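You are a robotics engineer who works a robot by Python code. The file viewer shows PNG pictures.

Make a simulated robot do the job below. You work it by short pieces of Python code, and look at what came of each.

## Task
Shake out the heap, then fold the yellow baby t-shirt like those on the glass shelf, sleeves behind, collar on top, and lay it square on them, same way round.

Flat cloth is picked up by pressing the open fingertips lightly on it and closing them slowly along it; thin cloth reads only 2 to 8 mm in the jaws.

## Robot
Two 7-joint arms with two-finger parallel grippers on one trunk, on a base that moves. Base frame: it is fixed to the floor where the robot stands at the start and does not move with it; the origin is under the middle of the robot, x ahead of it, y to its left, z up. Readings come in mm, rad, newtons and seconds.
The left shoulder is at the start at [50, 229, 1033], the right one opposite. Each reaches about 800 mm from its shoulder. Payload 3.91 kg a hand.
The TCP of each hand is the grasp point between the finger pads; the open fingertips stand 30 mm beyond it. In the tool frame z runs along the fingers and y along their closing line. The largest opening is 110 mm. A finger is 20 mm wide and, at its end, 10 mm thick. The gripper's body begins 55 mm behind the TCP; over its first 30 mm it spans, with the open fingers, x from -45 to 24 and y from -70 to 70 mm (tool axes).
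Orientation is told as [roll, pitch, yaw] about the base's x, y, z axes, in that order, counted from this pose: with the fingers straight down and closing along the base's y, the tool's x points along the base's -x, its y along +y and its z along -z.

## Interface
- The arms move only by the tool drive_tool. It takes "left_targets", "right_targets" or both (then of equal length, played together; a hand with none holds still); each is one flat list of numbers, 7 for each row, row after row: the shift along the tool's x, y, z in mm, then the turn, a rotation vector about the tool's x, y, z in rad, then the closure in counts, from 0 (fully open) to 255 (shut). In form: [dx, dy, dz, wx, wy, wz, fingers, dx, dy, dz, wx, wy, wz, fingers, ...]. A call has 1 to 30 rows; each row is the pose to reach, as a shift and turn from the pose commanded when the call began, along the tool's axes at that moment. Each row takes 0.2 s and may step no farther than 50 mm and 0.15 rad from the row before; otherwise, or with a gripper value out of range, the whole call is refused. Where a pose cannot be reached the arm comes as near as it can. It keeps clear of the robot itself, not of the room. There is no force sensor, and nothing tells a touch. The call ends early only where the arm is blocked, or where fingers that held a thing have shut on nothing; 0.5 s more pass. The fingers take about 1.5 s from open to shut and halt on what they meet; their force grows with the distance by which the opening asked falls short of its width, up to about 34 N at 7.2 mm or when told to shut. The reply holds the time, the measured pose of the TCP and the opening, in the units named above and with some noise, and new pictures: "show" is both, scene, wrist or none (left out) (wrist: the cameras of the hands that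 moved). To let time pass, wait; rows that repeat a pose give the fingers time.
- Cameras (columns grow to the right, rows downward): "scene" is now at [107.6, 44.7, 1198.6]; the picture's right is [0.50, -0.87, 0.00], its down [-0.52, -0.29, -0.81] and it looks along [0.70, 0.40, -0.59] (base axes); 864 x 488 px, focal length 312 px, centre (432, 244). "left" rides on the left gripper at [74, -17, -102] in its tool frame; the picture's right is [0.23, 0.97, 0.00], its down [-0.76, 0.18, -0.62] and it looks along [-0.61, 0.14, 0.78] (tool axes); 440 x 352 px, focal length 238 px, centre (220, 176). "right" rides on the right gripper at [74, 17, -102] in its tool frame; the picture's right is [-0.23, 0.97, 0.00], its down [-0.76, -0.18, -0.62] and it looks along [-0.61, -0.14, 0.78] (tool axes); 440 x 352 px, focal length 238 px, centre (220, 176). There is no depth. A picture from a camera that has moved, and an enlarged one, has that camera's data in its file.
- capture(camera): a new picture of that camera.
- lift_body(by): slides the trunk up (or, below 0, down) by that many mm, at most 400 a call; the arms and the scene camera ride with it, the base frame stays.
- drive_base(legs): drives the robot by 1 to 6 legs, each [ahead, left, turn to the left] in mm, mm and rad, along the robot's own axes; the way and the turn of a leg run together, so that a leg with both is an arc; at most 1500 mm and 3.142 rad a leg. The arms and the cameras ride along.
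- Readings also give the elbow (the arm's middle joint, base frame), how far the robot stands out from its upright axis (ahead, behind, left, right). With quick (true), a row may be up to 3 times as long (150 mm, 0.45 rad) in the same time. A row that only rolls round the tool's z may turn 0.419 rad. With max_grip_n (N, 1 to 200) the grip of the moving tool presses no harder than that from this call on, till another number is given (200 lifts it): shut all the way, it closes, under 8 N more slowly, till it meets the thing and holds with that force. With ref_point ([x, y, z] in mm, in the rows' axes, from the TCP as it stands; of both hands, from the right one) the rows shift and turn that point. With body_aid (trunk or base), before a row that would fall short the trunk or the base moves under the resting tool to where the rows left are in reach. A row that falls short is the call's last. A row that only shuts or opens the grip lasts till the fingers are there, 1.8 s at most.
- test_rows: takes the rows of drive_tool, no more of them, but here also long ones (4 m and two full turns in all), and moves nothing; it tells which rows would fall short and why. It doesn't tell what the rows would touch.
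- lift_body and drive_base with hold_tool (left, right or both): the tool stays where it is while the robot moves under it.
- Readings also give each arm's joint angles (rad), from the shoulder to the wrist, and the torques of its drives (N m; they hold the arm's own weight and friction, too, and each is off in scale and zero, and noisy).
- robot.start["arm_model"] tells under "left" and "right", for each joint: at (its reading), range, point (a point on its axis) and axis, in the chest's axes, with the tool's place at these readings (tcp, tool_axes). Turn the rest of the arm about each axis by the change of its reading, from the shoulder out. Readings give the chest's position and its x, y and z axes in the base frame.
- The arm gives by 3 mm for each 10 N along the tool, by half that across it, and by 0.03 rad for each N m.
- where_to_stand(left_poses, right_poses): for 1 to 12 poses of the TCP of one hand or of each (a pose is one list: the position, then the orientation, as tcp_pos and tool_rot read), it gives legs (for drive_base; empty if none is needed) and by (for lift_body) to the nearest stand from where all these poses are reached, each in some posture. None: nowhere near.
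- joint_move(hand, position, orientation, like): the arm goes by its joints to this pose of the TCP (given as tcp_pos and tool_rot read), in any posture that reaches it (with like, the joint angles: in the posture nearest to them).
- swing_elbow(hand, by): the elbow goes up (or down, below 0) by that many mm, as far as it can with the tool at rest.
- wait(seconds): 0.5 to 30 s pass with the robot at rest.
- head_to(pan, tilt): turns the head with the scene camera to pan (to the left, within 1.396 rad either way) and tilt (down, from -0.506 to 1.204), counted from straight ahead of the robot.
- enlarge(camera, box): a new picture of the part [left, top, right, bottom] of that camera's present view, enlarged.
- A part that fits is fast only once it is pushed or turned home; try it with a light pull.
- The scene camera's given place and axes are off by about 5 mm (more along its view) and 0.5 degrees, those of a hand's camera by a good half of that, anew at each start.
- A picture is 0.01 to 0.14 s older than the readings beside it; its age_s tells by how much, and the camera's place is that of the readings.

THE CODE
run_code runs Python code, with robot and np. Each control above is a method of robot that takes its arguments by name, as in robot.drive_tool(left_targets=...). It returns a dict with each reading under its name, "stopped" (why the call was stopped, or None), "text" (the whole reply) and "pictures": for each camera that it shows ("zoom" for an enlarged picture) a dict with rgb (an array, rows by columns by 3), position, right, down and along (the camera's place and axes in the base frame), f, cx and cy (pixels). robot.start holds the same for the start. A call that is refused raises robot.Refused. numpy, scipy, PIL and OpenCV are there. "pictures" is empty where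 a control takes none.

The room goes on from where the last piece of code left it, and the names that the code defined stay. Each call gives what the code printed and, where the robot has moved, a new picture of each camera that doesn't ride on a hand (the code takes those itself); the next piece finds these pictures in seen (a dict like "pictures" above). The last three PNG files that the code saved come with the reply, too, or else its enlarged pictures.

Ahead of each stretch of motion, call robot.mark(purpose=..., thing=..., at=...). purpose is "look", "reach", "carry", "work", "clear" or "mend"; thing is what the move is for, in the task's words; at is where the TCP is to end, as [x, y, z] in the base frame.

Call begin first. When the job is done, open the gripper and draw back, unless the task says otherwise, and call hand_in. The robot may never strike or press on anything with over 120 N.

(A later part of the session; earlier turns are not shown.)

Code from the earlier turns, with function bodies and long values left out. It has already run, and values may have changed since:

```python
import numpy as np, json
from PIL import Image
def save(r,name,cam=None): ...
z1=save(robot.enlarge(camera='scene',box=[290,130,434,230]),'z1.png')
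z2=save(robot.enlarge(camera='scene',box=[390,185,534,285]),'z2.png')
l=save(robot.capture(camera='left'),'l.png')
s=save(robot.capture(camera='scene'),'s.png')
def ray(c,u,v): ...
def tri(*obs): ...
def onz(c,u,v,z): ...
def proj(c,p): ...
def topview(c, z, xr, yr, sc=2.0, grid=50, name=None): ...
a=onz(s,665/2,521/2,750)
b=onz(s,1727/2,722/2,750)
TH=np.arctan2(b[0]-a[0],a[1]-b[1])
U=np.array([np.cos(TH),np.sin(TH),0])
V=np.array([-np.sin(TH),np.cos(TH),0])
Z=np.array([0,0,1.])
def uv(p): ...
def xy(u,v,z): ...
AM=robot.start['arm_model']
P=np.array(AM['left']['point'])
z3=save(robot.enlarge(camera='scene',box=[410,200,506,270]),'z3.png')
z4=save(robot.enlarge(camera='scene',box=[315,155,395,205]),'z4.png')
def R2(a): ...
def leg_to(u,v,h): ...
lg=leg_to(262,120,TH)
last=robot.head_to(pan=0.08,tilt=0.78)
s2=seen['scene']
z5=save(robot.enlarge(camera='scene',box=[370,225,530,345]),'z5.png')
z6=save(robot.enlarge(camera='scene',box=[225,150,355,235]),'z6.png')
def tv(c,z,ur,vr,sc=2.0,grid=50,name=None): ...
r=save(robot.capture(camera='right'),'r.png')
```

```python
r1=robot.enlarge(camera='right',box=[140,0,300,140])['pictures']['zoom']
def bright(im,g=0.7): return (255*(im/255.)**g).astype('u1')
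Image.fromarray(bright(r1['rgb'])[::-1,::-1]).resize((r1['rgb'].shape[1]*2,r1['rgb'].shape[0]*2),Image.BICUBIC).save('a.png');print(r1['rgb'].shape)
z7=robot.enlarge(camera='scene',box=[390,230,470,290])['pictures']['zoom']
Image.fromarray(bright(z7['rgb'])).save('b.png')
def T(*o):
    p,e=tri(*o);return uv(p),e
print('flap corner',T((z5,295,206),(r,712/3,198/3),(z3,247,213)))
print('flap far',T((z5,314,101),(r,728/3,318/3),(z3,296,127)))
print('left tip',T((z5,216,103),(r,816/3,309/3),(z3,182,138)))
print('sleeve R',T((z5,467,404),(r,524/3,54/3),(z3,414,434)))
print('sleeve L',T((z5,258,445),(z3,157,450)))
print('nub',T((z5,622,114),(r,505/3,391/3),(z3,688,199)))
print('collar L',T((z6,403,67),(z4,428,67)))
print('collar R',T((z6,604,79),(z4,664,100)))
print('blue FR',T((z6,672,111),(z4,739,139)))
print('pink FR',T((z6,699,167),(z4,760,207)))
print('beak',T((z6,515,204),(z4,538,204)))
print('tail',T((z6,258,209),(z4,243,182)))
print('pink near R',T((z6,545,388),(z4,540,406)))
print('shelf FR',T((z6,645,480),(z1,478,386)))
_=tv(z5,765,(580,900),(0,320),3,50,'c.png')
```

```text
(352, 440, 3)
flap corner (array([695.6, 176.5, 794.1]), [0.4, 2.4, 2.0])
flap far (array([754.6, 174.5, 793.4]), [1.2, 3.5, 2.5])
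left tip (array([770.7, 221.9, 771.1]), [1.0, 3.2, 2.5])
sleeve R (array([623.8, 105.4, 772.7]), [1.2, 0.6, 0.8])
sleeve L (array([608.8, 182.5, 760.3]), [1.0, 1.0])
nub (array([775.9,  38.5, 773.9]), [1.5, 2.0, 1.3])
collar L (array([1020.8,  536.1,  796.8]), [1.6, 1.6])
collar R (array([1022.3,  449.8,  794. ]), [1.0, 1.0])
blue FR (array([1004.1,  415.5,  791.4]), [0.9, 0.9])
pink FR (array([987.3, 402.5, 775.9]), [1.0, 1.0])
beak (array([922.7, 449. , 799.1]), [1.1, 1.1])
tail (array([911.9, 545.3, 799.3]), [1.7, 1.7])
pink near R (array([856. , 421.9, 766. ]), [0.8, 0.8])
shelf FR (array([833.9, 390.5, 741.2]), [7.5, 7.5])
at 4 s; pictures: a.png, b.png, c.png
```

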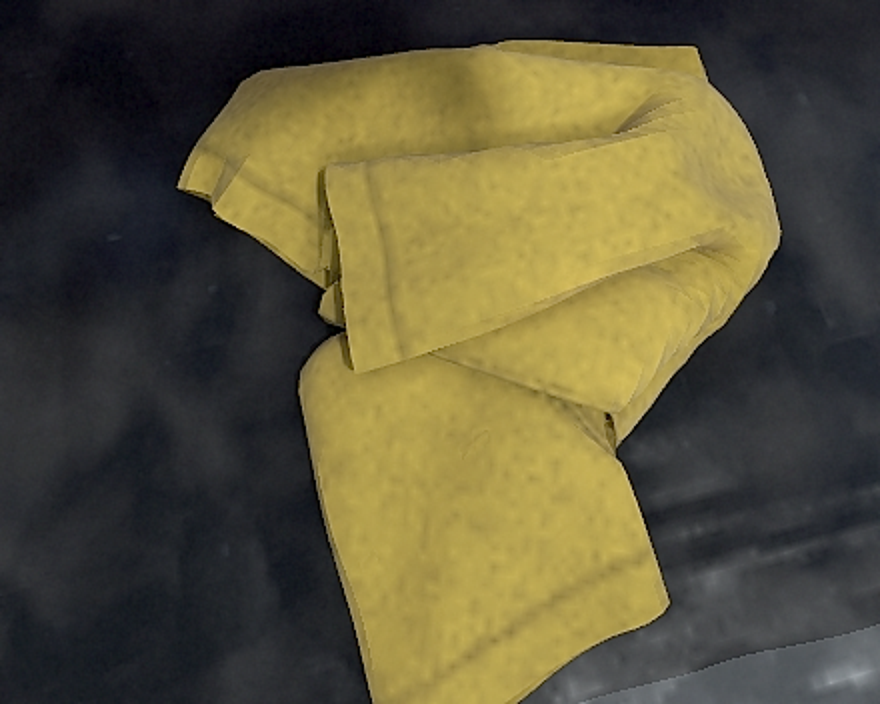

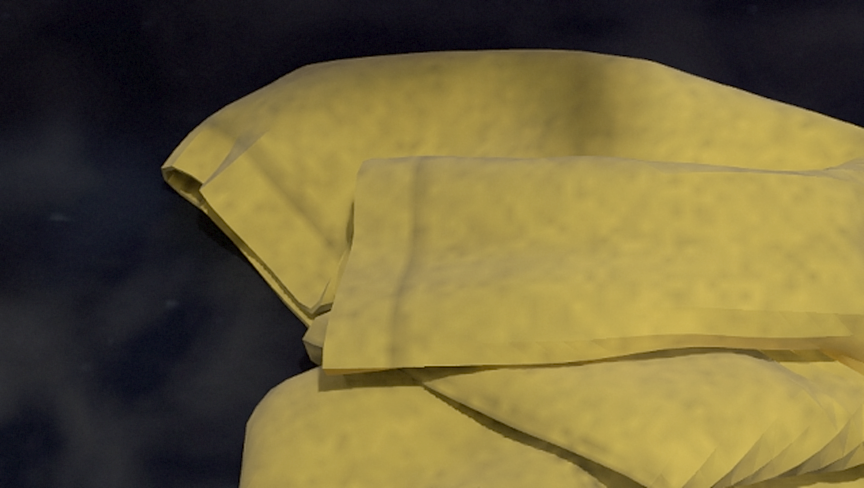

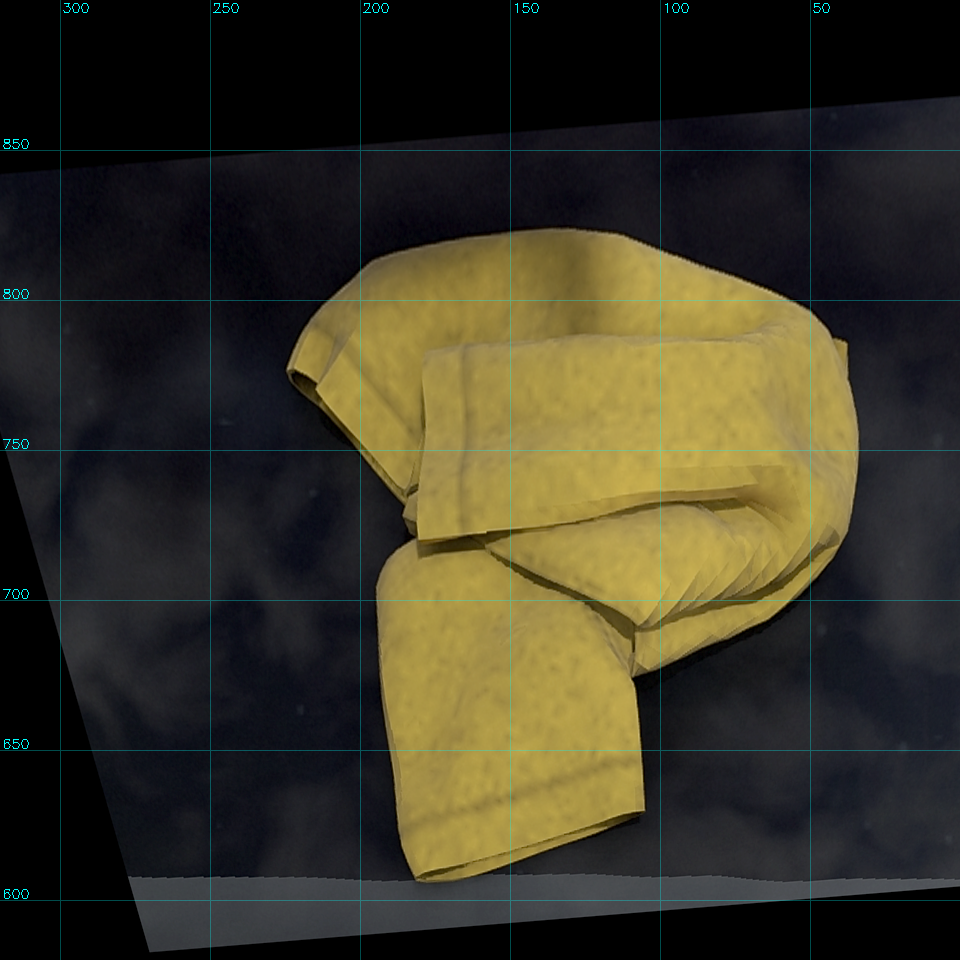

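```python
r2=robot.enlarge(camera='right',box=[145,80,225,144])['pictures']['zoom']
Image.fromarray(bright(r2['rgb'])[::-1,::-1]).resize((880,704),Image.BICUBIC).save('a.png')
r3=robot.enlarge(camera='right',box=[160,20,250,92])['pictures']['zoom']
Image.fromarray(bright(r3['rgb'])[::-1,::-1]).resize((880,704),Image.BICUBIC).save('b.png')
# table height: edge of the grey tape and left edge seen from several cameras
for z in (745,750,755,760,765):
    print(z,'tape s2',uv(onz(z5,0,424,z)),uv(onz(z5,760,485,z)),'tape z2',uv(onz(z2,0,349,z)),uv(onz(z2,740,484,z)),'tape r',uv(onz(r,0,167/3,z)),uv(onz(r,500/3,20/3,z)),'l',uv(onz(l,600/3,531/3,z)))
    print('   left edge s2',uv(onz(s2,290,316,z)),'s',uv(onz(s,700/2,478/2,z)),'r',uv(onz(r,1105/3,150/3,z)),'l',uv(onz(l,768/3,600/3,z)))
z8=robot.enlarge(camera='scene',box=[440,230,520,310])['pictures']['zoom']
Image.fromarray(bright(z8['rgb'])).save('c.png')
```

```text
745 tape s2 [618.4 284.4 745. ] [616.6  -5.  745. ] tape z2 [625.2 298.8 745. ] [624.2 -43.8 745. ] tape r [ 606.4 -180.3  745. ] [609.4  94.  745. ] l [620.  262.1 745. ]
   left edge s2 [634.9 378.5 745. ] s [674.3 384.3 745. ] r [734.  374.8 745. ] l [687.1 381.4 745. ]
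750 tape s2 [615.6 282.7 750. ] [613.8  -3.5 750. ] tape z2 [619.5 295.7 750. ] [618.6 -43.1 750. ] tape r [ 606.4 -176.   750. ] [609.4  94.9 750. ] l [616.  262.6 750. ]
   left edge s2 [631.9 375.6 750. ] s [668.1 380.2 750. ] r [732.4 372.4 750. ] l [682.2 380.4 750. ]
755 tape s2 [612.9 280.9 755. ] [611.   -2.1 755. ] tape z2 [614.  292.6 755. ] [613.  -42.4 755. ] tape r [ 606.4 -171.8  755. ] [609.4  95.8 755. ] l [612.  263.2 755. ]
   left edge s2 [629.  372.7 755. ] s [662.  376.2 755. ] r [730.8 369.9 755. ] l [677.3 379.3 755. ]
760 tape s2 [610.1 279.  760. ] [ 6.083e+02 -6.000e-01  7.600e+02] tape z2 [608.4 289.5 760. ] [607.4 -41.8 760. ] tape r [ 606.4 -167.5  760. ] [609.3  96.8 760. ] l [608.  263.7 760. ]
   left edge s2 [626.  369.9 760. ] s [655.8 372.2 760. ] r [729.2 367.3 760. ] l [672.4 378.2 760. ]
765 tape s2 [607.4 277.2 765. ] [605.6   0.9 765. ] tape z2 [602.7 286.4 765. ] [601.8 -41.1 765. ] tape r [ 606.4 -163.1  765. ] [609.2  97.7 765. ] l [603.9 264.3 765. ]
   left edge s2 [623.1 367.  765. ] s [649.6 368.1 765. ] r [727.7 364.8 765. ] l [667.5 377.2 765. ]
at 4 s; pictures: a.png, b.png, c.png
```

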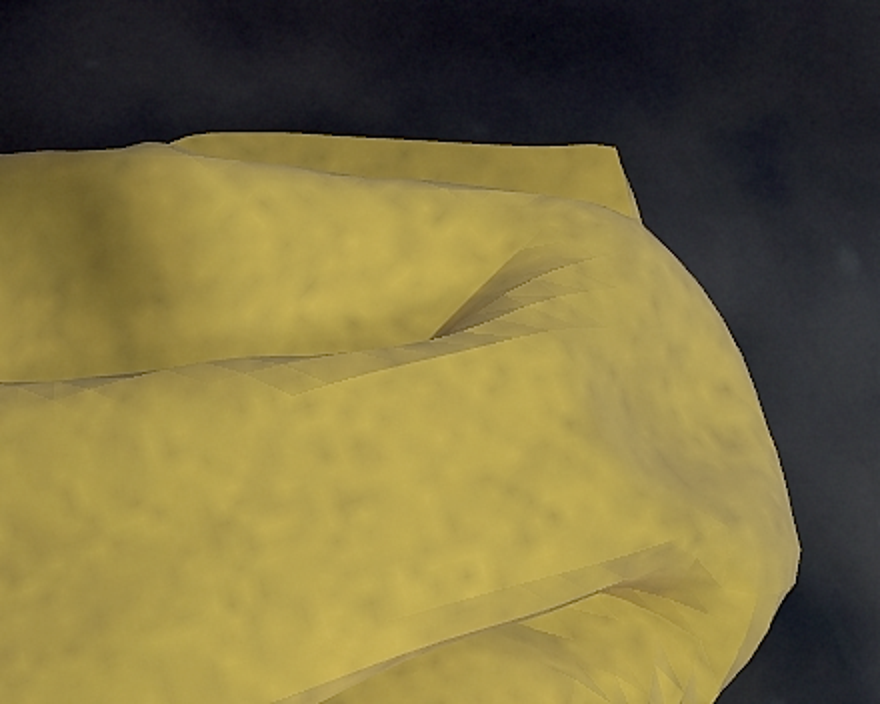

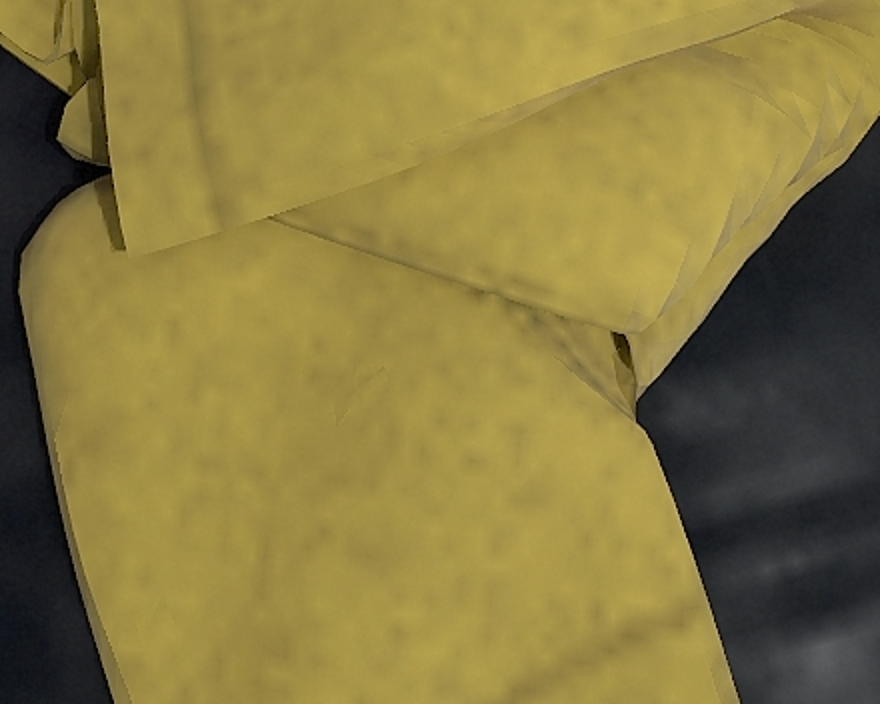

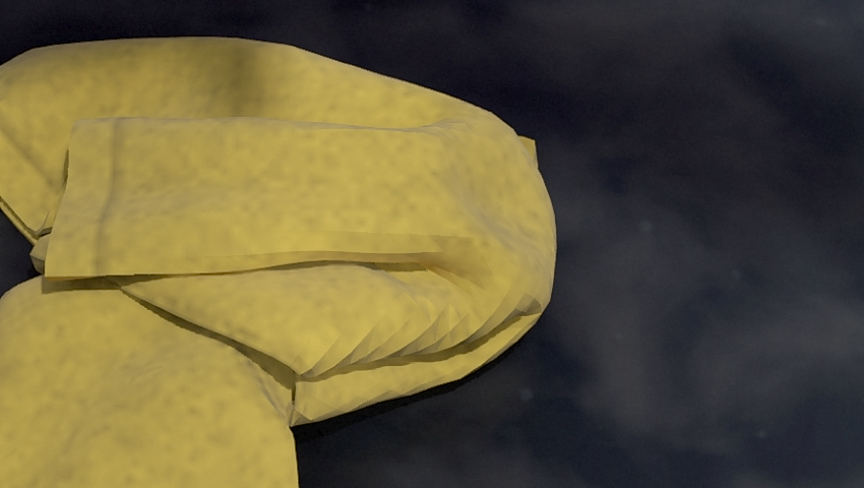

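```python
from scipy.spatial.transform import Rotation as Rot, Slerp
from scipy.interpolate import PchipInterpolator
R0=np.diag([-1.,1,-1]); RT=Rot.from_euler('z',TH).as_matrix(); D=np.pi/180
def ori(yaw=0,pitch=0,roll=0):  # table frame, degrees; pitch>0 leans fingers toward camera side
    return RT@Rot.from_euler('ZYX',[yaw,pitch,roll],degrees=True).as_matrix()@R0
def meas(h,rd=None):
    rd=rd or last
    return np.array(rd[h+'_tcp_pos'],float),Rot.from_euler('xyz',rd[h+'_tool_rot']).as_matrix()@R0
def tipof(p,R): return uv(p+30*R[:,2])
def angs(R): return Rot.from_matrix(RT.T@R@R0).as_euler('ZYX',degrees=True).round(1)
CMD={};GRIP={'left':110.,'right':110.}
def sync(hs=('left','right')):
    for h in hs: CMD[h]=meas(h)
sync()
def cnt(w): return float(np.clip(round(255*(1-w/110.)),0,255))
def path(h,wps,smooth=True):
    """wps: (row_index, tip(u,v,z) or None, R or None, opening or None) -> list of (p,R,w)"""
    p0,Rr=CMD[h];ts=[0];Ps=[p0+30*Rr[:,2]];Rs=[Rr];Ws=[GRIP[h]]
    for t,tip,R,w in wps:
        ts.append(t);Ps.append(Ps[-1] if tip is None else xy(*tip));Rs.append(Rs[-1] if R is None else R);Ws.append(Ws[-1] if w is None else w)
    tt=np.arange(1,ts[-1]+1)
    Pt=np.array(Ps)@RT
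    if smooth and len(ts)>2: P=PchipInterpolator(ts,Pt)(tt)
    else: P=np.stack([np.interp(tt,ts,Pt[:,i]) for i in range(3)],1)
    P=P@RT.T
    RR=Slerp(ts,Rot.from_matrix(Rs))(tt).as_matrix();W=np.interp(tt,ts,Ws)
    return [(P[i]-30*RR[i][:,2],RR[i],W[i]) for i in range(len(tt))]
def rows(h,pl):
    p0,Rr=CMD[h];out=[]
    for p,R,w in pl: out+=list(Rr.T@(p-p0))+list(Rot.from_matrix(Rr.T@R).as_rotvec())+[cnt(w)]
    return [float(x) for x in out]
def steps(h,pl):
    a=[CMD[h]]+[(p,R) for p,R,w in pl]
    return round(max(np.linalg.norm(a[i+1][0]-a[i][0]) for i in range(len(pl))),1),round(max(Rot.from_matrix(a[i][1].T@a[i+1][1]).magnitude() for i in range(len(pl))),3)
def prep(L,Rt):
    pls={h:x for h,x in (('left',L),('right',Rt)) if x}
    n=max(len(x) for x in pls.values())
    return {h:x+[x[-1]]*(n-len(x)) for h,x in pls.items()}
def test(L=None,Rt=None):
    pls=prep(L,Rt);print({h:steps(h,x) for h,x in pls.items()})
    t=robot.test_rows(**{h+'_targets':rows(h,x) for h,x in pls.items()});print(t['text'])
def status():
    for h in ('left','right'):
        p,R=meas(h);print(h,'tip',tipof(p,R),'cmd',tipof(*CMD[h]),'ypr',angs(R),'w',last[h+'_width'],'\n   q',last[h+'_joint angles'],'tq',last[h+'_joint torques'],'elb',uv(last[h+'_elbow']))
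    print('t',last['time_s'],'chest',uv(last['chest position']),'stopped',last['stopped'])
def go(L=None,Rt=None,**kw):
    global last
    pls=prep(L,Rt)
    last=robot.drive_tool(**{h+'_targets':rows(h,x) for h,x in pls.items()},**kw)
    for h,x in pls.items():
        CMD[h]=(x[-1][0],x[-1][1]);GRIP[h]=x[-1][2]
    if last['stopped']: print('STOPPED',last['text']);sync(list(pls))
    else:
        ex=[t for t in last['text'].split('\n') if t.split(':')[0] not in last]
        if ex: print(ex)
    status();return last
def mark(p,t,tip,R=None):
    R=ori() if R is None else R
    robot.mark(purpose=p,thing=t,at=[float(x) for x in xy(*tip)-30*R[:,2]])
status()
Lp=path('left',[(6,(635,300,920),None,80),(11,(658,162,820),ori(0),42)])
Rp=path('right',[(11,(670,-130,960),ori(-70,30),70)])
test(Lp,Rp)
```

```text
left tip [568.9 509.5 990.5] cmd [568.9 509.5 990.5] ypr [0.3 0.  0.3] w 110.0 
   q [0.26, 1.953, 0.129, 2.051, 2.087, -1.737, 0.504] tq [5.15, 8.86, 5.24, -3.35, -0.01, -0.09, -0.07] elb [ 302.6  633.8 1152.1]
right tip [ 679.6  151.5 1019.2] cmd [ 679.6  151.5 1019.2] ypr [-0.6  0.1  0.1] w 110.0 
   q [1.986, 0.112, -1.438, 1.375, -1.187, 1.812, -1.794] tq [11.47, 1.13, 5.02, -2.05, 0.06, -0.01, -0.06] elb [ 594.1 -126.2 1160.1]
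t 3.5 chest [ 262.5  118.7 1032.7] stopped None
{'left': (np.float64(41.6), 0.002), 'right': (np.float64(27.7), 0.119)}
left hand would fall short: row 9, 10, 11 (row 9: joint 1, 2 at its end (1 is at the shoulder); short by 5.0 mm and 0.0 rad; the last pose is in reach with the trunk moved by 50.0 mm; with body_aid the robot looks for a place from which the rows are in reach)
at 4 s; pictures: scene
```

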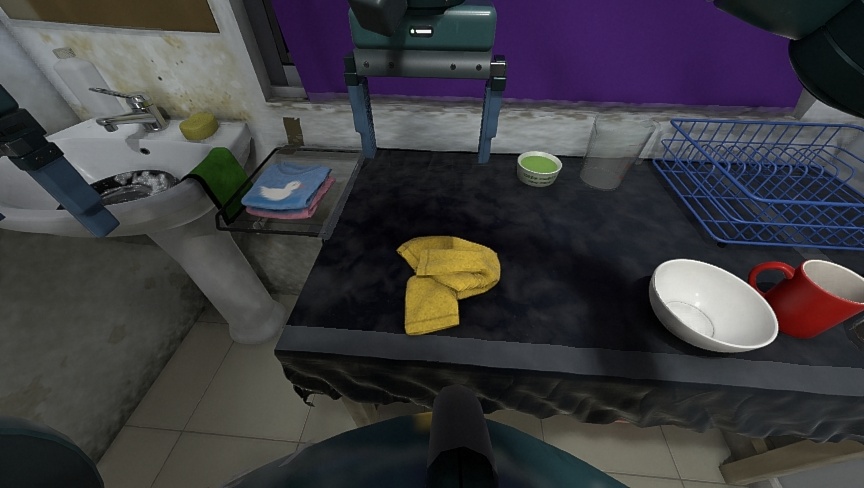

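```python
from scipy.optimize import least_squares
def rodr(a,t):
    K=np.array([[0,-a[2],a[1]],[a[2],0,-a[0]],[-a[1],a[0],0]]);return np.eye(3)+np.sin(t)*K+(1-np.cos(t))*K@K
MD={h:dict(at=np.array(AM[h]['at']),rg=np.array(AM[h]['range']),pt=np.array(AM[h]['point']),ax=np.array([np.array(a)/np.linalg.norm(a) for a in AM[h]['axis']]),tcp=np.array(AM[h]['tcp']),R=Rot.from_matrix(np.array(AM[h]['tool_axes']).T).as_matrix()) for h in ('left','right')}
def fk(h,q,full=False):
    m=MD[h];R=np.eye(3);t=np.zeros(3);pts=[];axs=[]
    for i in range(7):
        pts.append(R@m['pt'][i]+t);axs.append(R@m['ax'][i])
        Ri=rodr(m['ax'][i],q[i]-m['at'][i]);t=t+R@(m['pt'][i]-Ri@m['pt'][i]);R=R@Ri
    return (R@m['tcp']+t,R@m['R'],np.array(pts),np.array(axs)) if full else (R@m['tcp']+t,R@m['R'])
def chest(dz=0,duv=(0,0)):
    return np.array(last['chest position'])+xy(duv[0],duv[1],dz),np.array(last['chest axes']).T
def ik(h,p,R,q0,ch=None,it=60,center=0.0):
    c,Rc=ch or chest();pc=Rc.T@(p-c);Rt=Rc.T@R;q=np.array(q0,float);rg=MD[h]['rg']
    for k in range(it):
        P,RR,pts,axs=fk(h,q,True)
        e=np.r_[(pc-P)/300,Rot.from_matrix(Rt@RR.T).as_rotvec()]
        J=np.r_[np.cross(axs,P-pts).T/300,axs.T]
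        Ji=J.T@np.linalg.inv(J@J.T+1e-3*np.eye(6));dq=Ji@e
        if center and k<it-15:
            g=np.exp(-(q-rg[:,0])/0.25)-np.exp(-(rg[:,1]-q)/0.25);dq+=(np.eye(7)-Ji@J)@g*center
        elif np.linalg.norm(e)<1e-4: break
        q=np.clip(q+dq*min(1,0.4/np.abs(dq).max()),rg[:,0],rg[:,1])
    return q,np.linalg.norm(e)*300,c+Rc@pts[3]
def marg(h,q): rg=MD[h]['rg'];return float(np.minimum(q-rg[:,0],rg[:,1]-q).min())
def sols(h,tip,R,ch=None,n=30):
    p=xy(*tip)-30*R[:,2];rg=MD[h]['rg'];rs=np.random.RandomState(0);out=[]
    for i in range(n):
        q,e,el=ik(h,p,R,rs.uniform(rg[:,0],rg[:,1]),ch,90,0.3)
        if e<1 and not any(np.abs(q-o[0]).max()<.5 for o in out): out.append((q,el))
    for q,el in sorted(out,key=lambda o:-marg(h,o[0])): print('  ',h,q.round(2),'m',round(marg(h,q),2),'elb',uv(el))
    return out
print('L grasp');_=sols('left',(658,162,760),ori(0))
print('L grasp 180');_=sols('left',(658,162,760),ori(180))
for y in (-90,90):
    print('L lay',y);_=sols('left',(650,270,770),ori(y),chest(150))
    print('R lay',y);_=sols('right',(650,-30,770),ori(y),chest(150))
    print('L high',y);_=sols('left',(720,150,1230),ori(y),chest(200))
```

```text
L grasp
   left [ 1.62  0.4  -1.8   1.87 -1.59  1.36 -1.68] m 0.65 elb [ 605.6  451.3 1042.9]
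   left [ 1.4   0.43 -1.55  1.87  1.41 -1.57  1.44] m 0.44 elb [599.7 456.9 984.6]
L grasp 180
   left [ 1.62  0.41 -1.79  1.87 -1.59  1.36  1.46] m 0.64 elb [ 605.5  451.5 1042.2]
   left [ 1.61  0.41 -1.79  1.87  1.55 -1.37 -1.68] m 0.64 elb [ 605.5  451.8 1040.9]
L lay -90
   left [ 0.9   0.7  -1.38  1.86  1.01 -1.47 -0.43] m 0.54 elb [ 510.1  533.1 1030.4]
   left [ 0.79  0.68 -1.25  1.86 -2.19  1.54  2.66] m 0.34 elb [ 497.2  528.2 1009.7]
   left [ 0.12 -0.39  0.05  1.86  2.72  1.94  1.41] m 0.01 elb [365.8 231.3 899.5]
R lay -90
   right [ 1.07  0.7  -1.59  1.86 -2.04  1.36 -0.36] m 0.65 elb [ 530.  -296.1 1062.2]
   right [ 0.68  0.63 -1.1   1.86  0.88 -1.63  2.6 ] m 0.38 elb [ 482.6 -279.7  985.8]
   right [ 0.12 -0.39  0.04  1.86  2.72  1.94 -1.72] m 0.01 elb [365.5   5.8 899.6]
L high -90
   left [ 2.33  0.2  -1.98  1.35 -0.81  1.57  2.56] m 0.44 elb [ 542.   392.1 1437.8]
   left [ 2.21  0.24 -1.79  1.35  2.18 -1.66 -0.51] m 0.34 elb [ 561.5  402.5 1410.8]
L lay 90
   left [ 1.06  0.72 -1.58  1.86 -2.05  1.36 -0.37] m 0.65 elb [ 528.7  535.6 1061.9]
   left [ 0.68  0.64 -1.1   1.86  0.88 -1.62  2.6 ] m 0.38 elb [482.  519.3 986.7]
   left [ 0.12 -0.39  0.05  1.86  2.72  1.94 -1.73] m 0.02 elb [365.9 231.7 899.4]
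R lay 90
   right [ 0.91  0.69 -1.39  1.86  1.01 -1.47 -0.43] m 0.54 elb [ 511.4 -293.8 1030.5]
   right [ 0.8   0.67 -1.25  1.86 -2.19  1.55  2.67] m 0.34 elb [ 498.1 -288.8 1009.2]
   right [ 0.12 -0.39  0.04  1.86  2.72  1.94  1.42] m 0.01 elb [365.4   6.1 899.7]
L high 90
   left [ 2.27  0.23 -1.89  1.35  2.26 -1.61  2.6 ] m 0.39 elb [ 551.8  398.  1424.8]
   left [ 2.26  0.23 -1.87  1.35 -0.9   1.62 -0.54] m 0.38 elb [ 553.8  399.1 1422. ]
at 4 s; pictures: none, as the robot has not moved
```

```python
def qnow(h): return np.array(last[h+'_joint angles'])
Rg=ori(0);tipg=(658,163,825)
qg,e,el=ik('left',xy(*tipg)-30*Rg[:,2],Rg,[1.55,0.42,-1.65,1.87,1.48,-1.55,1.44]);print(qg.round(2),e,uv(el))
c,Rc=chest()
for t in np.linspace(0,1,9):
    q=qnow('left')*(1-t)+qg*t;P,RR,pts,_=fk('left',q,True);print(tipof(c+Rc@P,Rc@RR),angs(Rc@RR),uv(c+Rc@pts[3]))
def sim(h,pl,q0=None,ch=None,center=0.15,pr=True):
    q=qnow(h) if q0 is None else np.array(q0);w=0;mm=9
    for i,(p,R,_) in enumerate(pl):
        q,e,el=ik(h,p,R,q,ch,22,center);w=max(w,e);mm=min(mm,marg(h,q))
    if pr: print(h,'end q',q.round(2),'maxerr',round(w,1),'min margin',round(mm,2),'elb',uv(el))
    return q
sim('right',Rp)
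print('R side grasp');_=sols('right',(720,100,1000),ori(-90,65),chest(200))
```

```text
[ 1.6   0.43 -1.56  1.88  1.6  -1.58  1.45] 0.009679003849165993 [ 603.   458.6 1040.9]
[568.8 509.6 990.2] [0.3 0.1 0.3] [ 302.3  634.3 1151.8]
[581.1 508.9 950.3] [ 8.5  0.5 -9. ] [ 307.8  652.2 1093.3]
[601.2 484.2 911.4] [ 12.8   3.4 -16.5] [ 332.3  657.5 1039. ]
[624.7 438.5 880.2] [ 13.5   7.1 -21.5] [372.8 650.2 995.9]
[645.5 378.1 859.5] [ 11.6  10.1 -23.4] [424.  630.6 968.9]
[658.2 311.7 847.9] [  8.5  11.3 -22. ] [479.4 599.8 960.9]
[661.6 248.7 840.8] [  5.3  10.3 -17.3] [531.8 559.6 972.2]
[659.1 197.2 833.7] [ 2.5  6.6 -9.7] [ 574.6  511.8 1000.3]
[658. 163. 825.] [-0. -0. -0.] [ 603.   458.6 1040.9]
right end q [ 2.06  1.11 -1.82  1.71 -0.83  1.59 -1.29] maxerr 0.0 min margin 0.27 elb [ 450.2 -380.4 1100.1]
R side grasp
   right [ 0.61  0.55 -0.65  1.71  1.71 -1.16  2.15] m 0.81 elb [ 478.7 -263.2 1019.7]
   right [ 0.63  0.58 -0.69  1.71 -1.4   1.12 -0.99] m 0.81 elb [ 481.3 -269.9 1026.7]
   right [ 1.39  0.8  -1.78  1.71 -0.5   0.59 -1.48] m 0.79 elb [ 537.8 -319.  1187.7]
   right [ 0.96  0.77 -1.18  1.71  2.1  -0.82  2.01] m 0.76 elb [ 508.6 -313.  1103. ]
   right [ 1.85  0.58 -2.45  1.71 -2.63 -0.6   0.89] m 0.11 elb [ 571.9 -270.4 1291.1]
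at 4 s; pictures: none, as the robot has not moved
```

```python
def jmove(h,tip,R,like=None):
    global last
    p=xy(*tip)-30*R[:,2]
    kw={} if like is None else dict(like=[float(x) for x in like])
    last=robot.joint_move(hand=h,position=[float(x) for x in p],orientation=[float(x) for x in Rot.from_matrix(R@R0).as_euler('xyz')],**kw)
    CMD[h]=(p,R)
    if last['stopped']: print(last['text']);sync([h])
    status()
mark('reach','yellow baby t-shirt, free sleeve',tipg)
Rp=path('right',[(10,(690,-130,930),ori(-70,30),70)])
Lp=path('left',[(10,None,None,42)])
go(Lp,Rp)
jmove('left',tipg,Rg,qg)
def cap(cam,name=None,box=None,sc=2,flip=None):
    c=(robot.enlarge(camera=cam,box=box)['pictures']['zoom'] if box else robot.capture(camera=cam)['pictures'][cam])
    if name:
        im=bright(c['rgb'],0.75)
        k=1 if cam=='scene' else sc
        Image.fromarray(im).resize((im.shape[1]*k,im.shape[0]*k),Image.BICUBIC).save(name)
    return c
l2=cap('left','a.png');s3=cap('scene','b.png',[330,200,530,360])
```

```text
left tip [569.  509.7 990.4] cmd [568.9 509.5 990.5] ypr [0.3 0.  0.3] w 42.1 
   q [0.26, 1.953, 0.129, 2.051, 2.086, -1.737, 0.504] tq [4.78, 9.4, 5.26, -3.36, -0.01, -0.06, -0.05] elb [ 302.6  633.8 1152.1]
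right tip [ 689.6 -130.2  930. ] cmd [ 690. -130.  930.] ypr [-70.   30.2  -0.3] w 70.2 
   q [1.798, 1.089, -1.597, 1.651, -0.935, 1.609, -1.299] tq [10.16, -2.47, 5.87, -0.51, 0.59, -0.12, -0.11] elb [ 468.8 -376.2 1067.9]
t 6.2 chest [ 262.5  118.6 1032.6] stopped None
left tip [658.4 163.3 824.8] cmd [658. 163. 825.] ypr [0.2 0.  0. ] w 42.1 
   q [1.567, 0.431, -1.529, 1.881, 1.581, -1.609, 1.454] tq [12.53, 0.5, 6.74, -0.69, 0.07, -0.04, -0.12] elb [ 602.6  458.7 1033. ]
right tip [ 690.  -129.9  930.2] cmd [ 690. -130.  930.] ypr [-70.   30.2  -0.2] w 70.2 
   q [1.798, 1.089, -1.597, 1.651, -0.937, 1.609, -1.299] tq [9.62, -1.66, 5.37, -0.43, 0.62, -0.14, -0.05] elb [ 468.6 -376.  1069.1]
t 9.6 chest [ 262.5  118.7 1032.9] stopped None
at 10 s; pictures: scene, a.png, b.png
```

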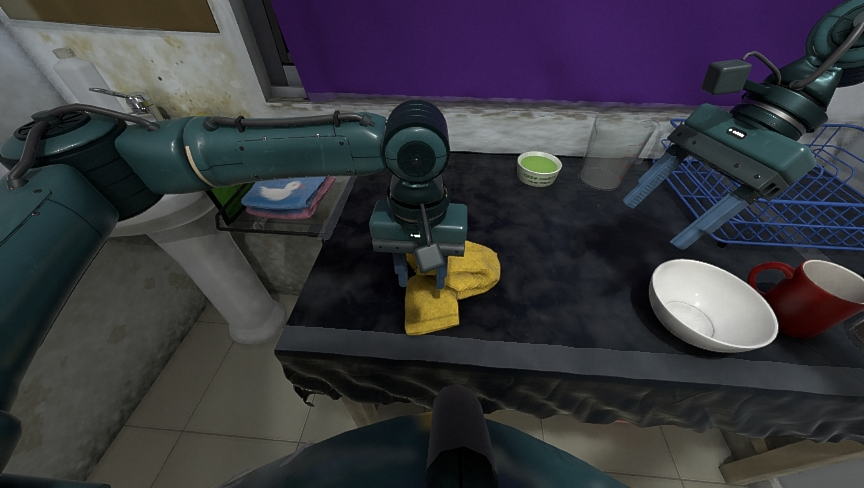

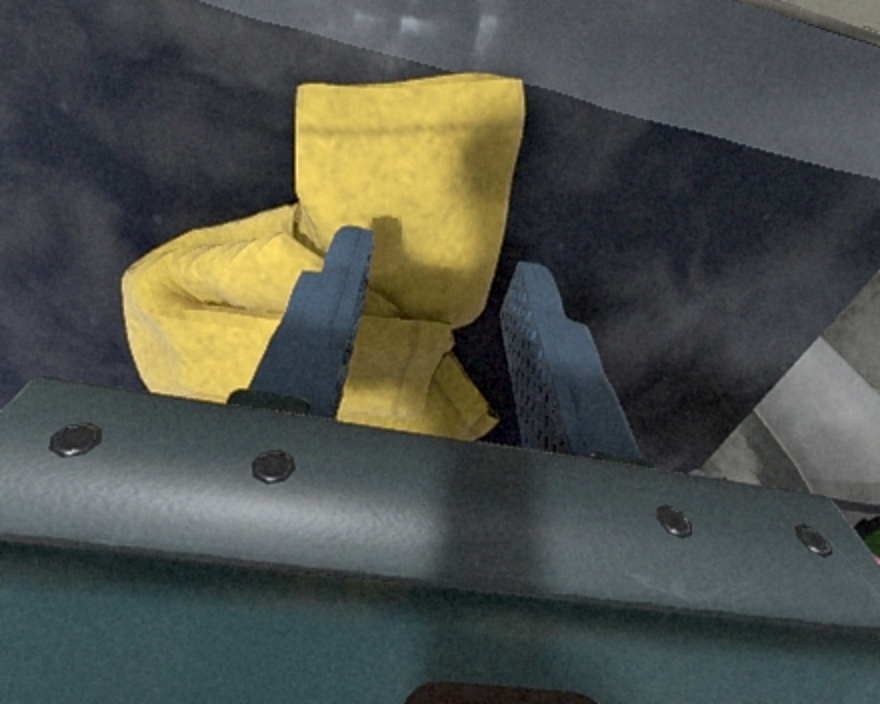

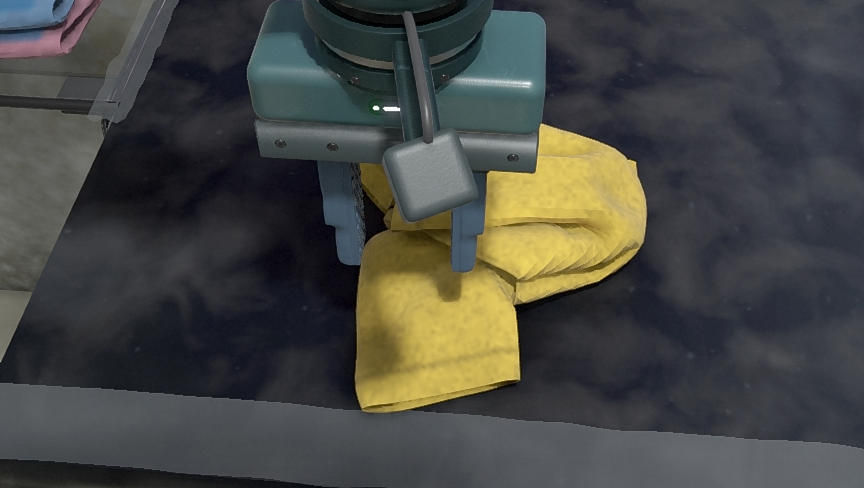

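```python
print('sleeve R',T((l2,298/2,85/2),(s3,520,379),(r,524/3,54/3)), T((l2,298/2,85/2),(s3,520,379)))
print('sleeve L',T((l2,523/2,79/2),(s3,362,409),(l,478/3,532/3)))
print('armpit',T((l2,297/2,203/2),(s3,515,303)))
print('flap',T((l2,452/2,324/2),(z5,295,206),(r,712/3,198/3)))
for z in (755,760,765,770): print(z,[uv(onz(l2,a/2,b/2,z)) for a,b in ((515,150),(505,220),(490,300),(220,4),(870,178),(790,372))])
# fingertips as predicted
p,R=meas('left')
for sy in (-21,21):
  for sx in (10,-10):
    q=p+R@np.array([sx,sy,30]);print(sx,sy,(proj(l2,q)*2).round(),proj(s3,q).round())
```

```text
sleeve R (array([623.8, 105.7, 775.9]), [0.8, 0.3, 0.6]) (array([625. , 105.5, 773.3]), [0.2, 0.2])
sleeve L (array([608.8, 182.7, 758.8]), [1.6, 1.7, 1.3])
armpit (array([662. , 109.4, 784.2]), [0.2, 0.2])
flap (array([695.7, 175.9, 794.3]), [0.9, 1.0, 1.8])
755 [array([632.5, 188. , 755. ]), array([661.8, 193.3, 755. ]), array([703.3, 199.2, 755. ]), array([610.4,  74.1, 755. ]), array([608.9, 337. , 755. ]), array([710.2, 377.1, 755. ])]
760 [array([631.4, 186.9, 760. ]), array([659.9, 192.2, 760. ]), array([700.4, 197.9, 760. ]), array([609.8,  75.8, 760. ]), array([608.3, 332.2, 760. ]), array([707.1, 371.4, 760. ])]
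765 [array([630.2, 185.9, 765. ]), array([658., 191., 765.]), array([697.5, 196.5, 765. ]), array([609.2,  77.6, 765. ]), array([607.7, 327.5, 765. ]), array([704. , 365.7, 765. ])]
770 [array([629. , 184.8, 770. ]), array([656.1, 189.8, 770. ]), array([694.6, 195.1, 770. ]), array([608.5,  79.3, 770. ]), array([607.1, 322.7, 770. ]), array([700.8, 359.8, 770. ])]
10 -21 [381. 236.] [449. 271.]
-10 -21 [371. 292.] [452. 238.]
10 21 [515. 265.] [361. 266.]
-10 21 [496. 317.] [366. 233.]
at 10 s; pictures: none, as the robot has not moved
```

```python
mark('reach','yellow baby t-shirt, free sleeve',(652,162,760))
go(path('left',[(3,(653,162,775),None,None),(6,(652,162,760),None,None)]))
l3=cap('left','a.png');s3=cap('scene','b.png',[370,260,500,350])
```

```text
left tip [652.3 162.3 760.5] cmd [652. 162. 760.] ypr [ 0.1  0.  -0.1] w 42.1 
   q [1.454, 0.429, -1.609, 1.888, 1.442, -1.52, 1.468] tq [12.02, 0.31, 5.85, 0.23, 0.03, -0.03, -0.02] elb [601.4 458.1 998. ]
right tip [ 689.8 -130.   930.3] cmd [ 690. -130.  930.] ypr [-70.   30.2  -0.2] w 70.2 
   q [1.798, 1.089, -1.597, 1.651, -0.937, 1.609, -1.299] tq [9.57, -2.22, 5.66, -0.69, 0.61, -0.18, -0.09] elb [ 468.6 -376.  1069.1]
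t 11.2 chest [ 262.4  118.7 1032.9] stopped None
at 12 s; pictures: scene, a.png, b.png
```

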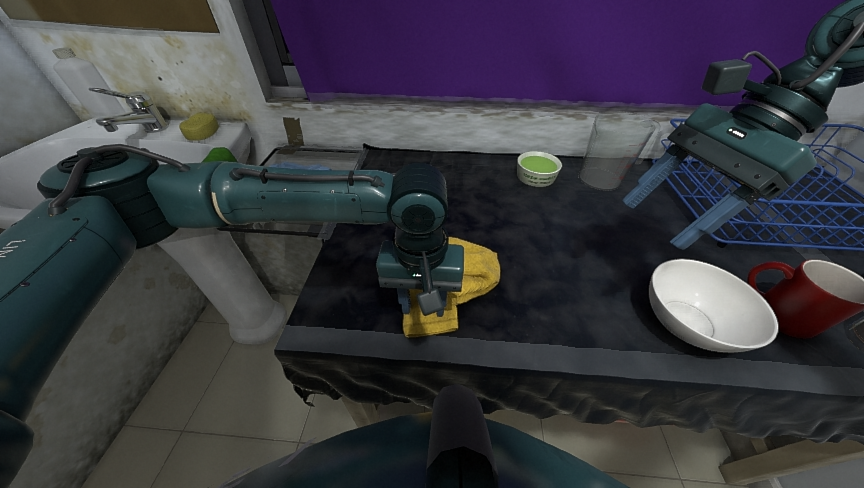

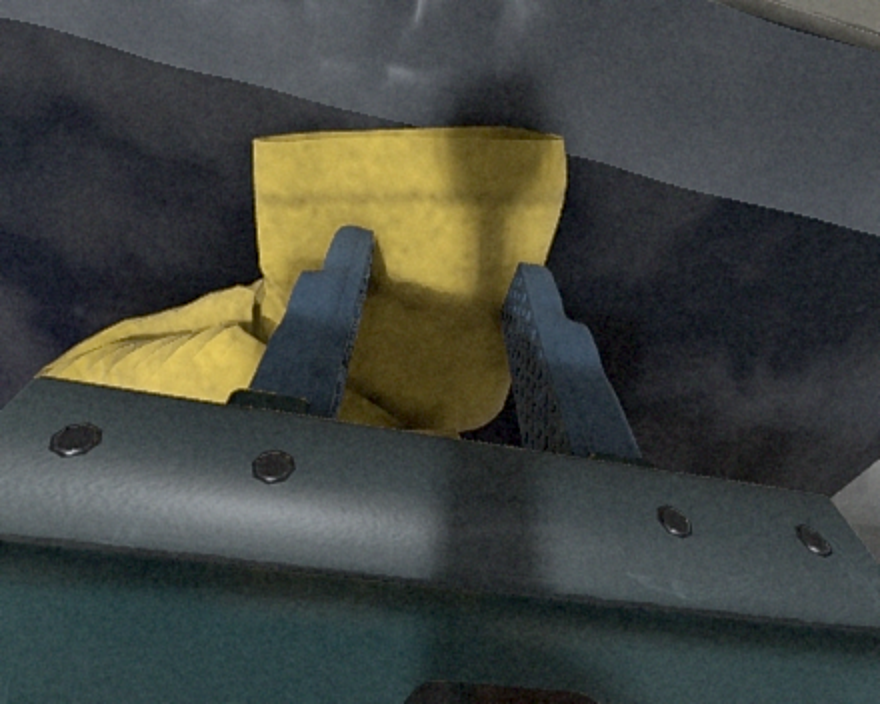

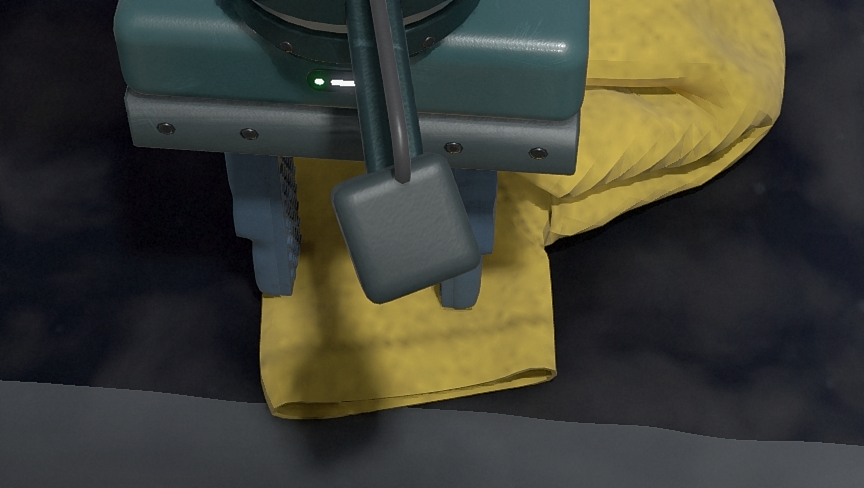

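```python
go(path('left',[(1,(652,162,758),None,42),(8,None,None,0),(10,None,None,0)],smooth=False))
l3=cap('left','a.png');s3=cap('scene','b.png',[370,260,500,350])
```

```text
left tip [651.8 162.2 758.6] cmd [652. 162. 758.] ypr [-0.1 -0.2 -0.3] w 3.5 
   q [1.449, 0.433, -1.611, 1.894, 1.433, -1.515, 1.466] tq [11.81, 0.34, 5.48, -0.16, 0.03, -0.04, -0.05] elb [600.5 459.2 997. ]
right tip [ 689.7 -130.   930.4] cmd [ 690. -130.  930.] ypr [-70.   30.2  -0.2] w 70.2 
   q [1.798, 1.089, -1.597, 1.651, -0.937, 1.609, -1.299] tq [9.59, -2.02, 5.68, -0.55, 0.59, -0.14, -0.08] elb [ 468.6 -376.  1069.1]
t 14.6 chest [ 262.3  118.7 1032.9] stopped None
at 15 s; pictures: scene, a.png, b.png
```

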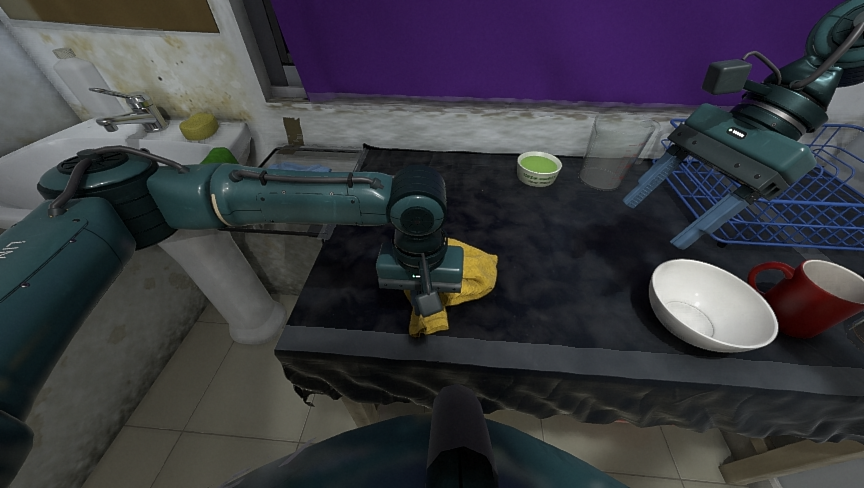

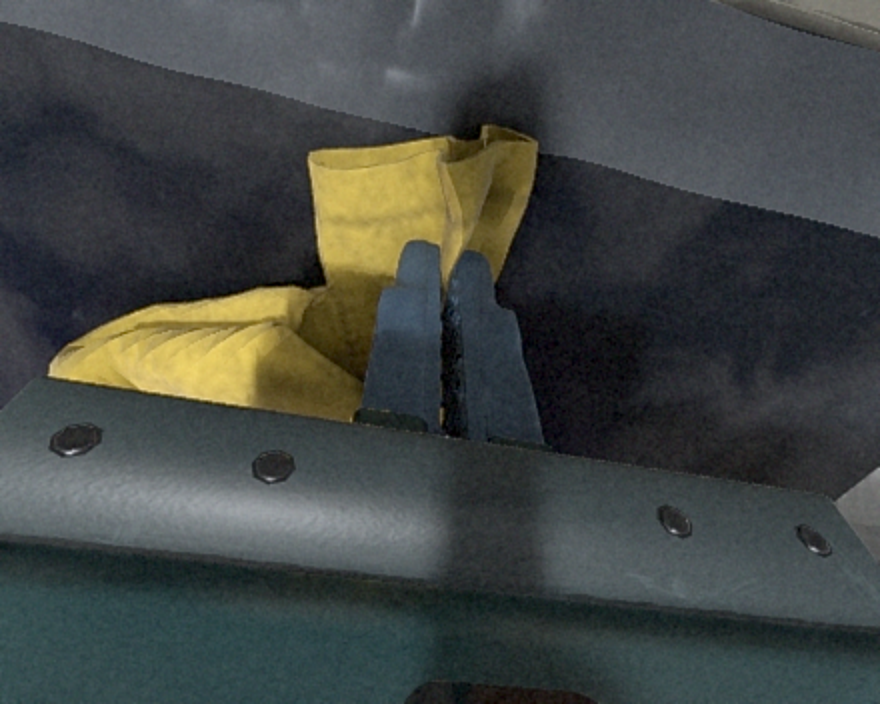

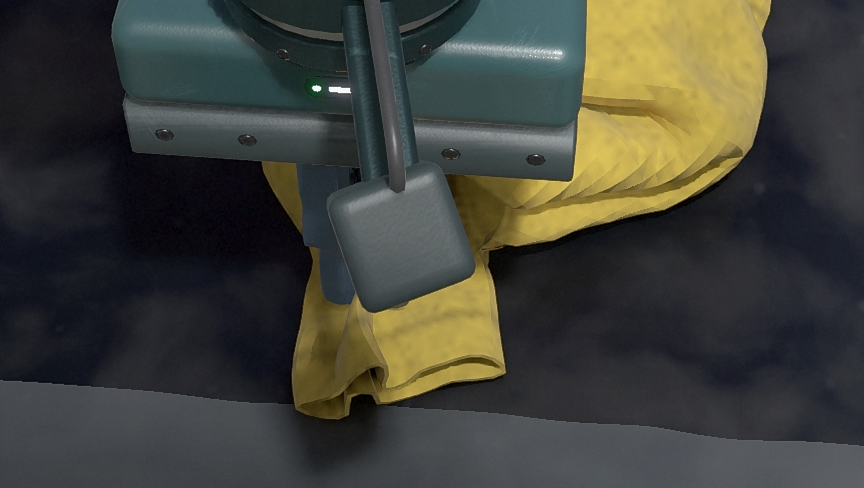

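```python
Lp=path('left',[(3,(665,163,830),ori(-12),None),(13,(750,190,1040),ori(-90),None)])
test(Lp)
mark('work','yellow baby t-shirt, lift the heap to shake it out',(750,190,1230))
go(Lp)
def lift(by,**kw):
    global last
    c0=np.array(last['chest position'])
    last=robot.lift_body(by=by,**kw);sync();status()
lift(190)
```

```text
{'left': (np.float64(24.9), 0.136)}
every row is in reach
left tip [ 750.5  190.  1040.7] cmd [ 750.  190. 1040.] ypr [-89.8  -0.2   0.1] w 3.1 
   q [2.04, 0.311, -1.553, 1.255, 1.958, -1.85, -0.56] tq [14.41, 0.68, 5.34, -2.36, -0.09, 0.01, -0.06] elb [ 581.   422.8 1169.9]
right tip [ 690.  -129.7  929.8] cmd [ 690. -130.  930.] ypr [-70.   30.2  -0.2] w 70.2 
   q [1.798, 1.087, -1.597, 1.651, -0.937, 1.607, -1.299] tq [10.1, -1.7, 5.75, -0.63, 0.67, -0.11, -0.11] elb [ 468.6 -376.  1069.1]
t 17.6 chest [ 262.4  118.6 1032.8] stopped None
left tip [ 750.7  190.3 1229.1] cmd [ 750.7  190.3 1229.1] ypr [-90.1  -0.1   0.1] w 3.1 
   q [2.04, 0.311, -1.555, 1.257, 1.957, -1.848, -0.564] tq [14.78, 0.19, 5.88, -2.89, 0.08, -0.16, -0.16] elb [ 582.1  422.7 1359.1]
right tip [ 690.1 -130.1 1119.6] cmd [ 690.1 -130.1 1119.6] ypr [-70.   30.2  -0.2] w 70.2 
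   q [1.803, 1.089, -1.602, 1.651, -0.935, 1.607, -1.3] tq [10.34, -2.68, 5.88, -0.65, 0.67, -0.07, -0.07] elb [ 468.8 -376.2 1258.9]
t 20.9 chest [ 262.3  118.7 1222.2] stopped None
at 21 s; pictures: scene
```

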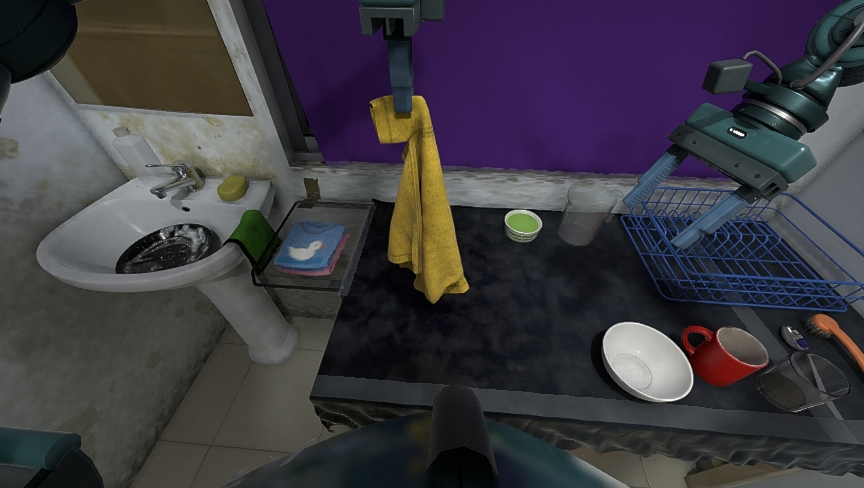

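```python
s4=cap('scene','a.png',[330,85,530,200]);s5=cap('scene','b.png',[330,195,530,310]);r4=cap('right','c.png')
```

```text
at 24 s; pictures: a.png, b.png, c.png
```

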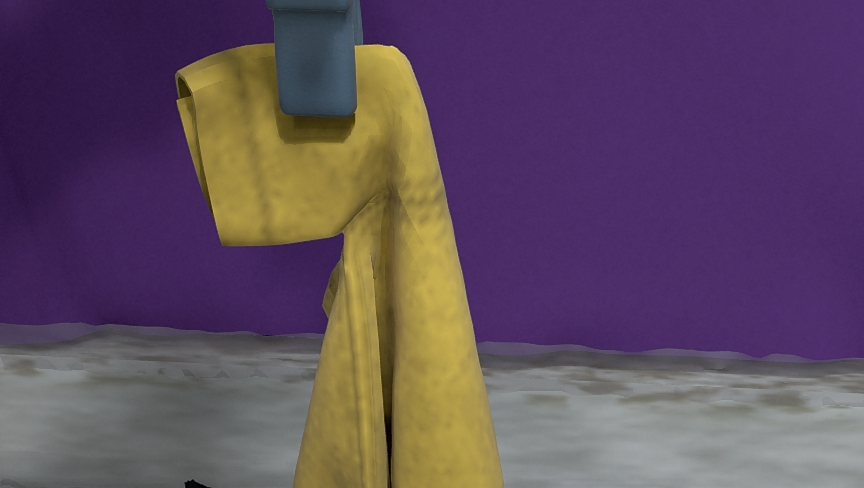

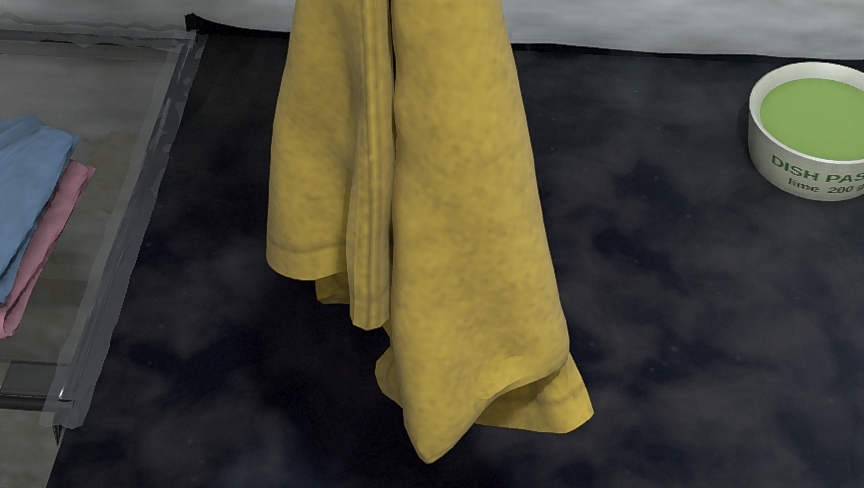

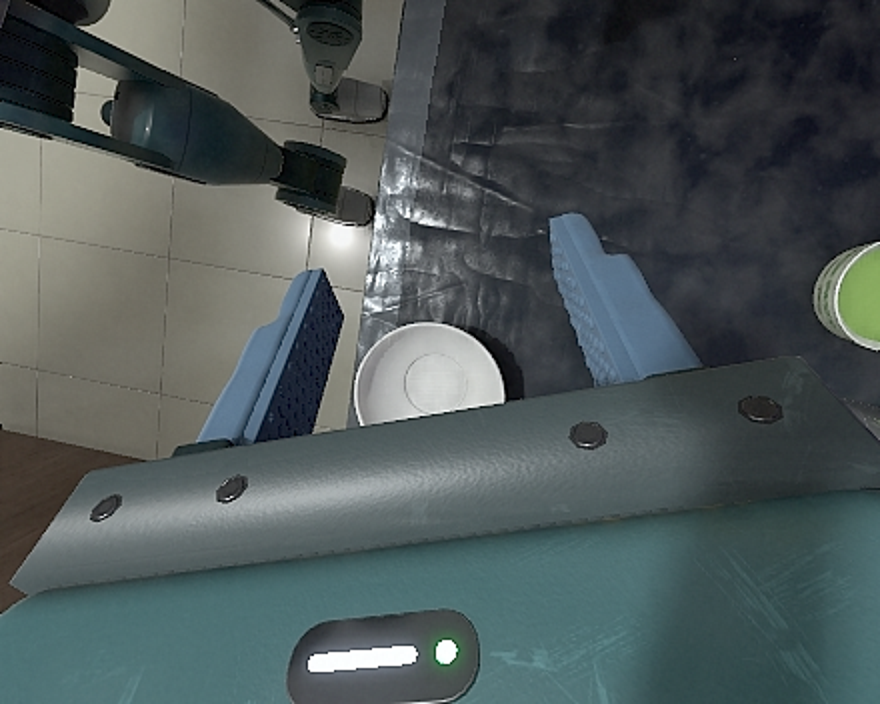

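```python
l4=cap('left','a.png');s6=cap('scene','b.png',[385,245,485,310])
for n,(a,b) in dict(pt=(430,462),cor=(593,411),cor2=(570,432),hem=(370,327),fold=(570,360)).items():
    o,d=ray(s5,a,b);print(n,[uv(o+d*(u_-o@U)/(d@U)) for u_ in (700,750,800)])
Rp=path('right',[(10,(750,-50,960),ori(-90,90),70)])
test(None,Rp);sim('right',Rp)
```

```text
pt [array([700. , 156.3, 900.3]), array([750. , 161. , 827.1]), array([800. , 165.8, 753.8])]
cor [array([700. ,  90.4, 943.6]), array([750.,  85., 877.]), array([800. ,  79.6, 810.5])]
cor2 [array([700. ,  98.6, 928.4]), array([750. ,  94.4, 859.5]), array([800. ,  90.3, 790.7])]
hem [array([700. , 178.8, 987.2]), array([750. , 187. , 927.3]), array([800. , 195.2, 867.5])]
fold [array([700. , 101.7, 974.9]), array([750. ,  98.1, 913.2]), array([800. ,  94.4, 851.5])]
{'right': (np.float64(21.2), 0.11)}
every row is in reach
right end q [ 0.95  0.86 -1.42  1.14 -0.1   1.3  -2.05] maxerr 0.0 min margin 0.48 elb [ 490.2 -332.3 1097.9]
at 24 s; pictures: scene, a.png, b.png
```

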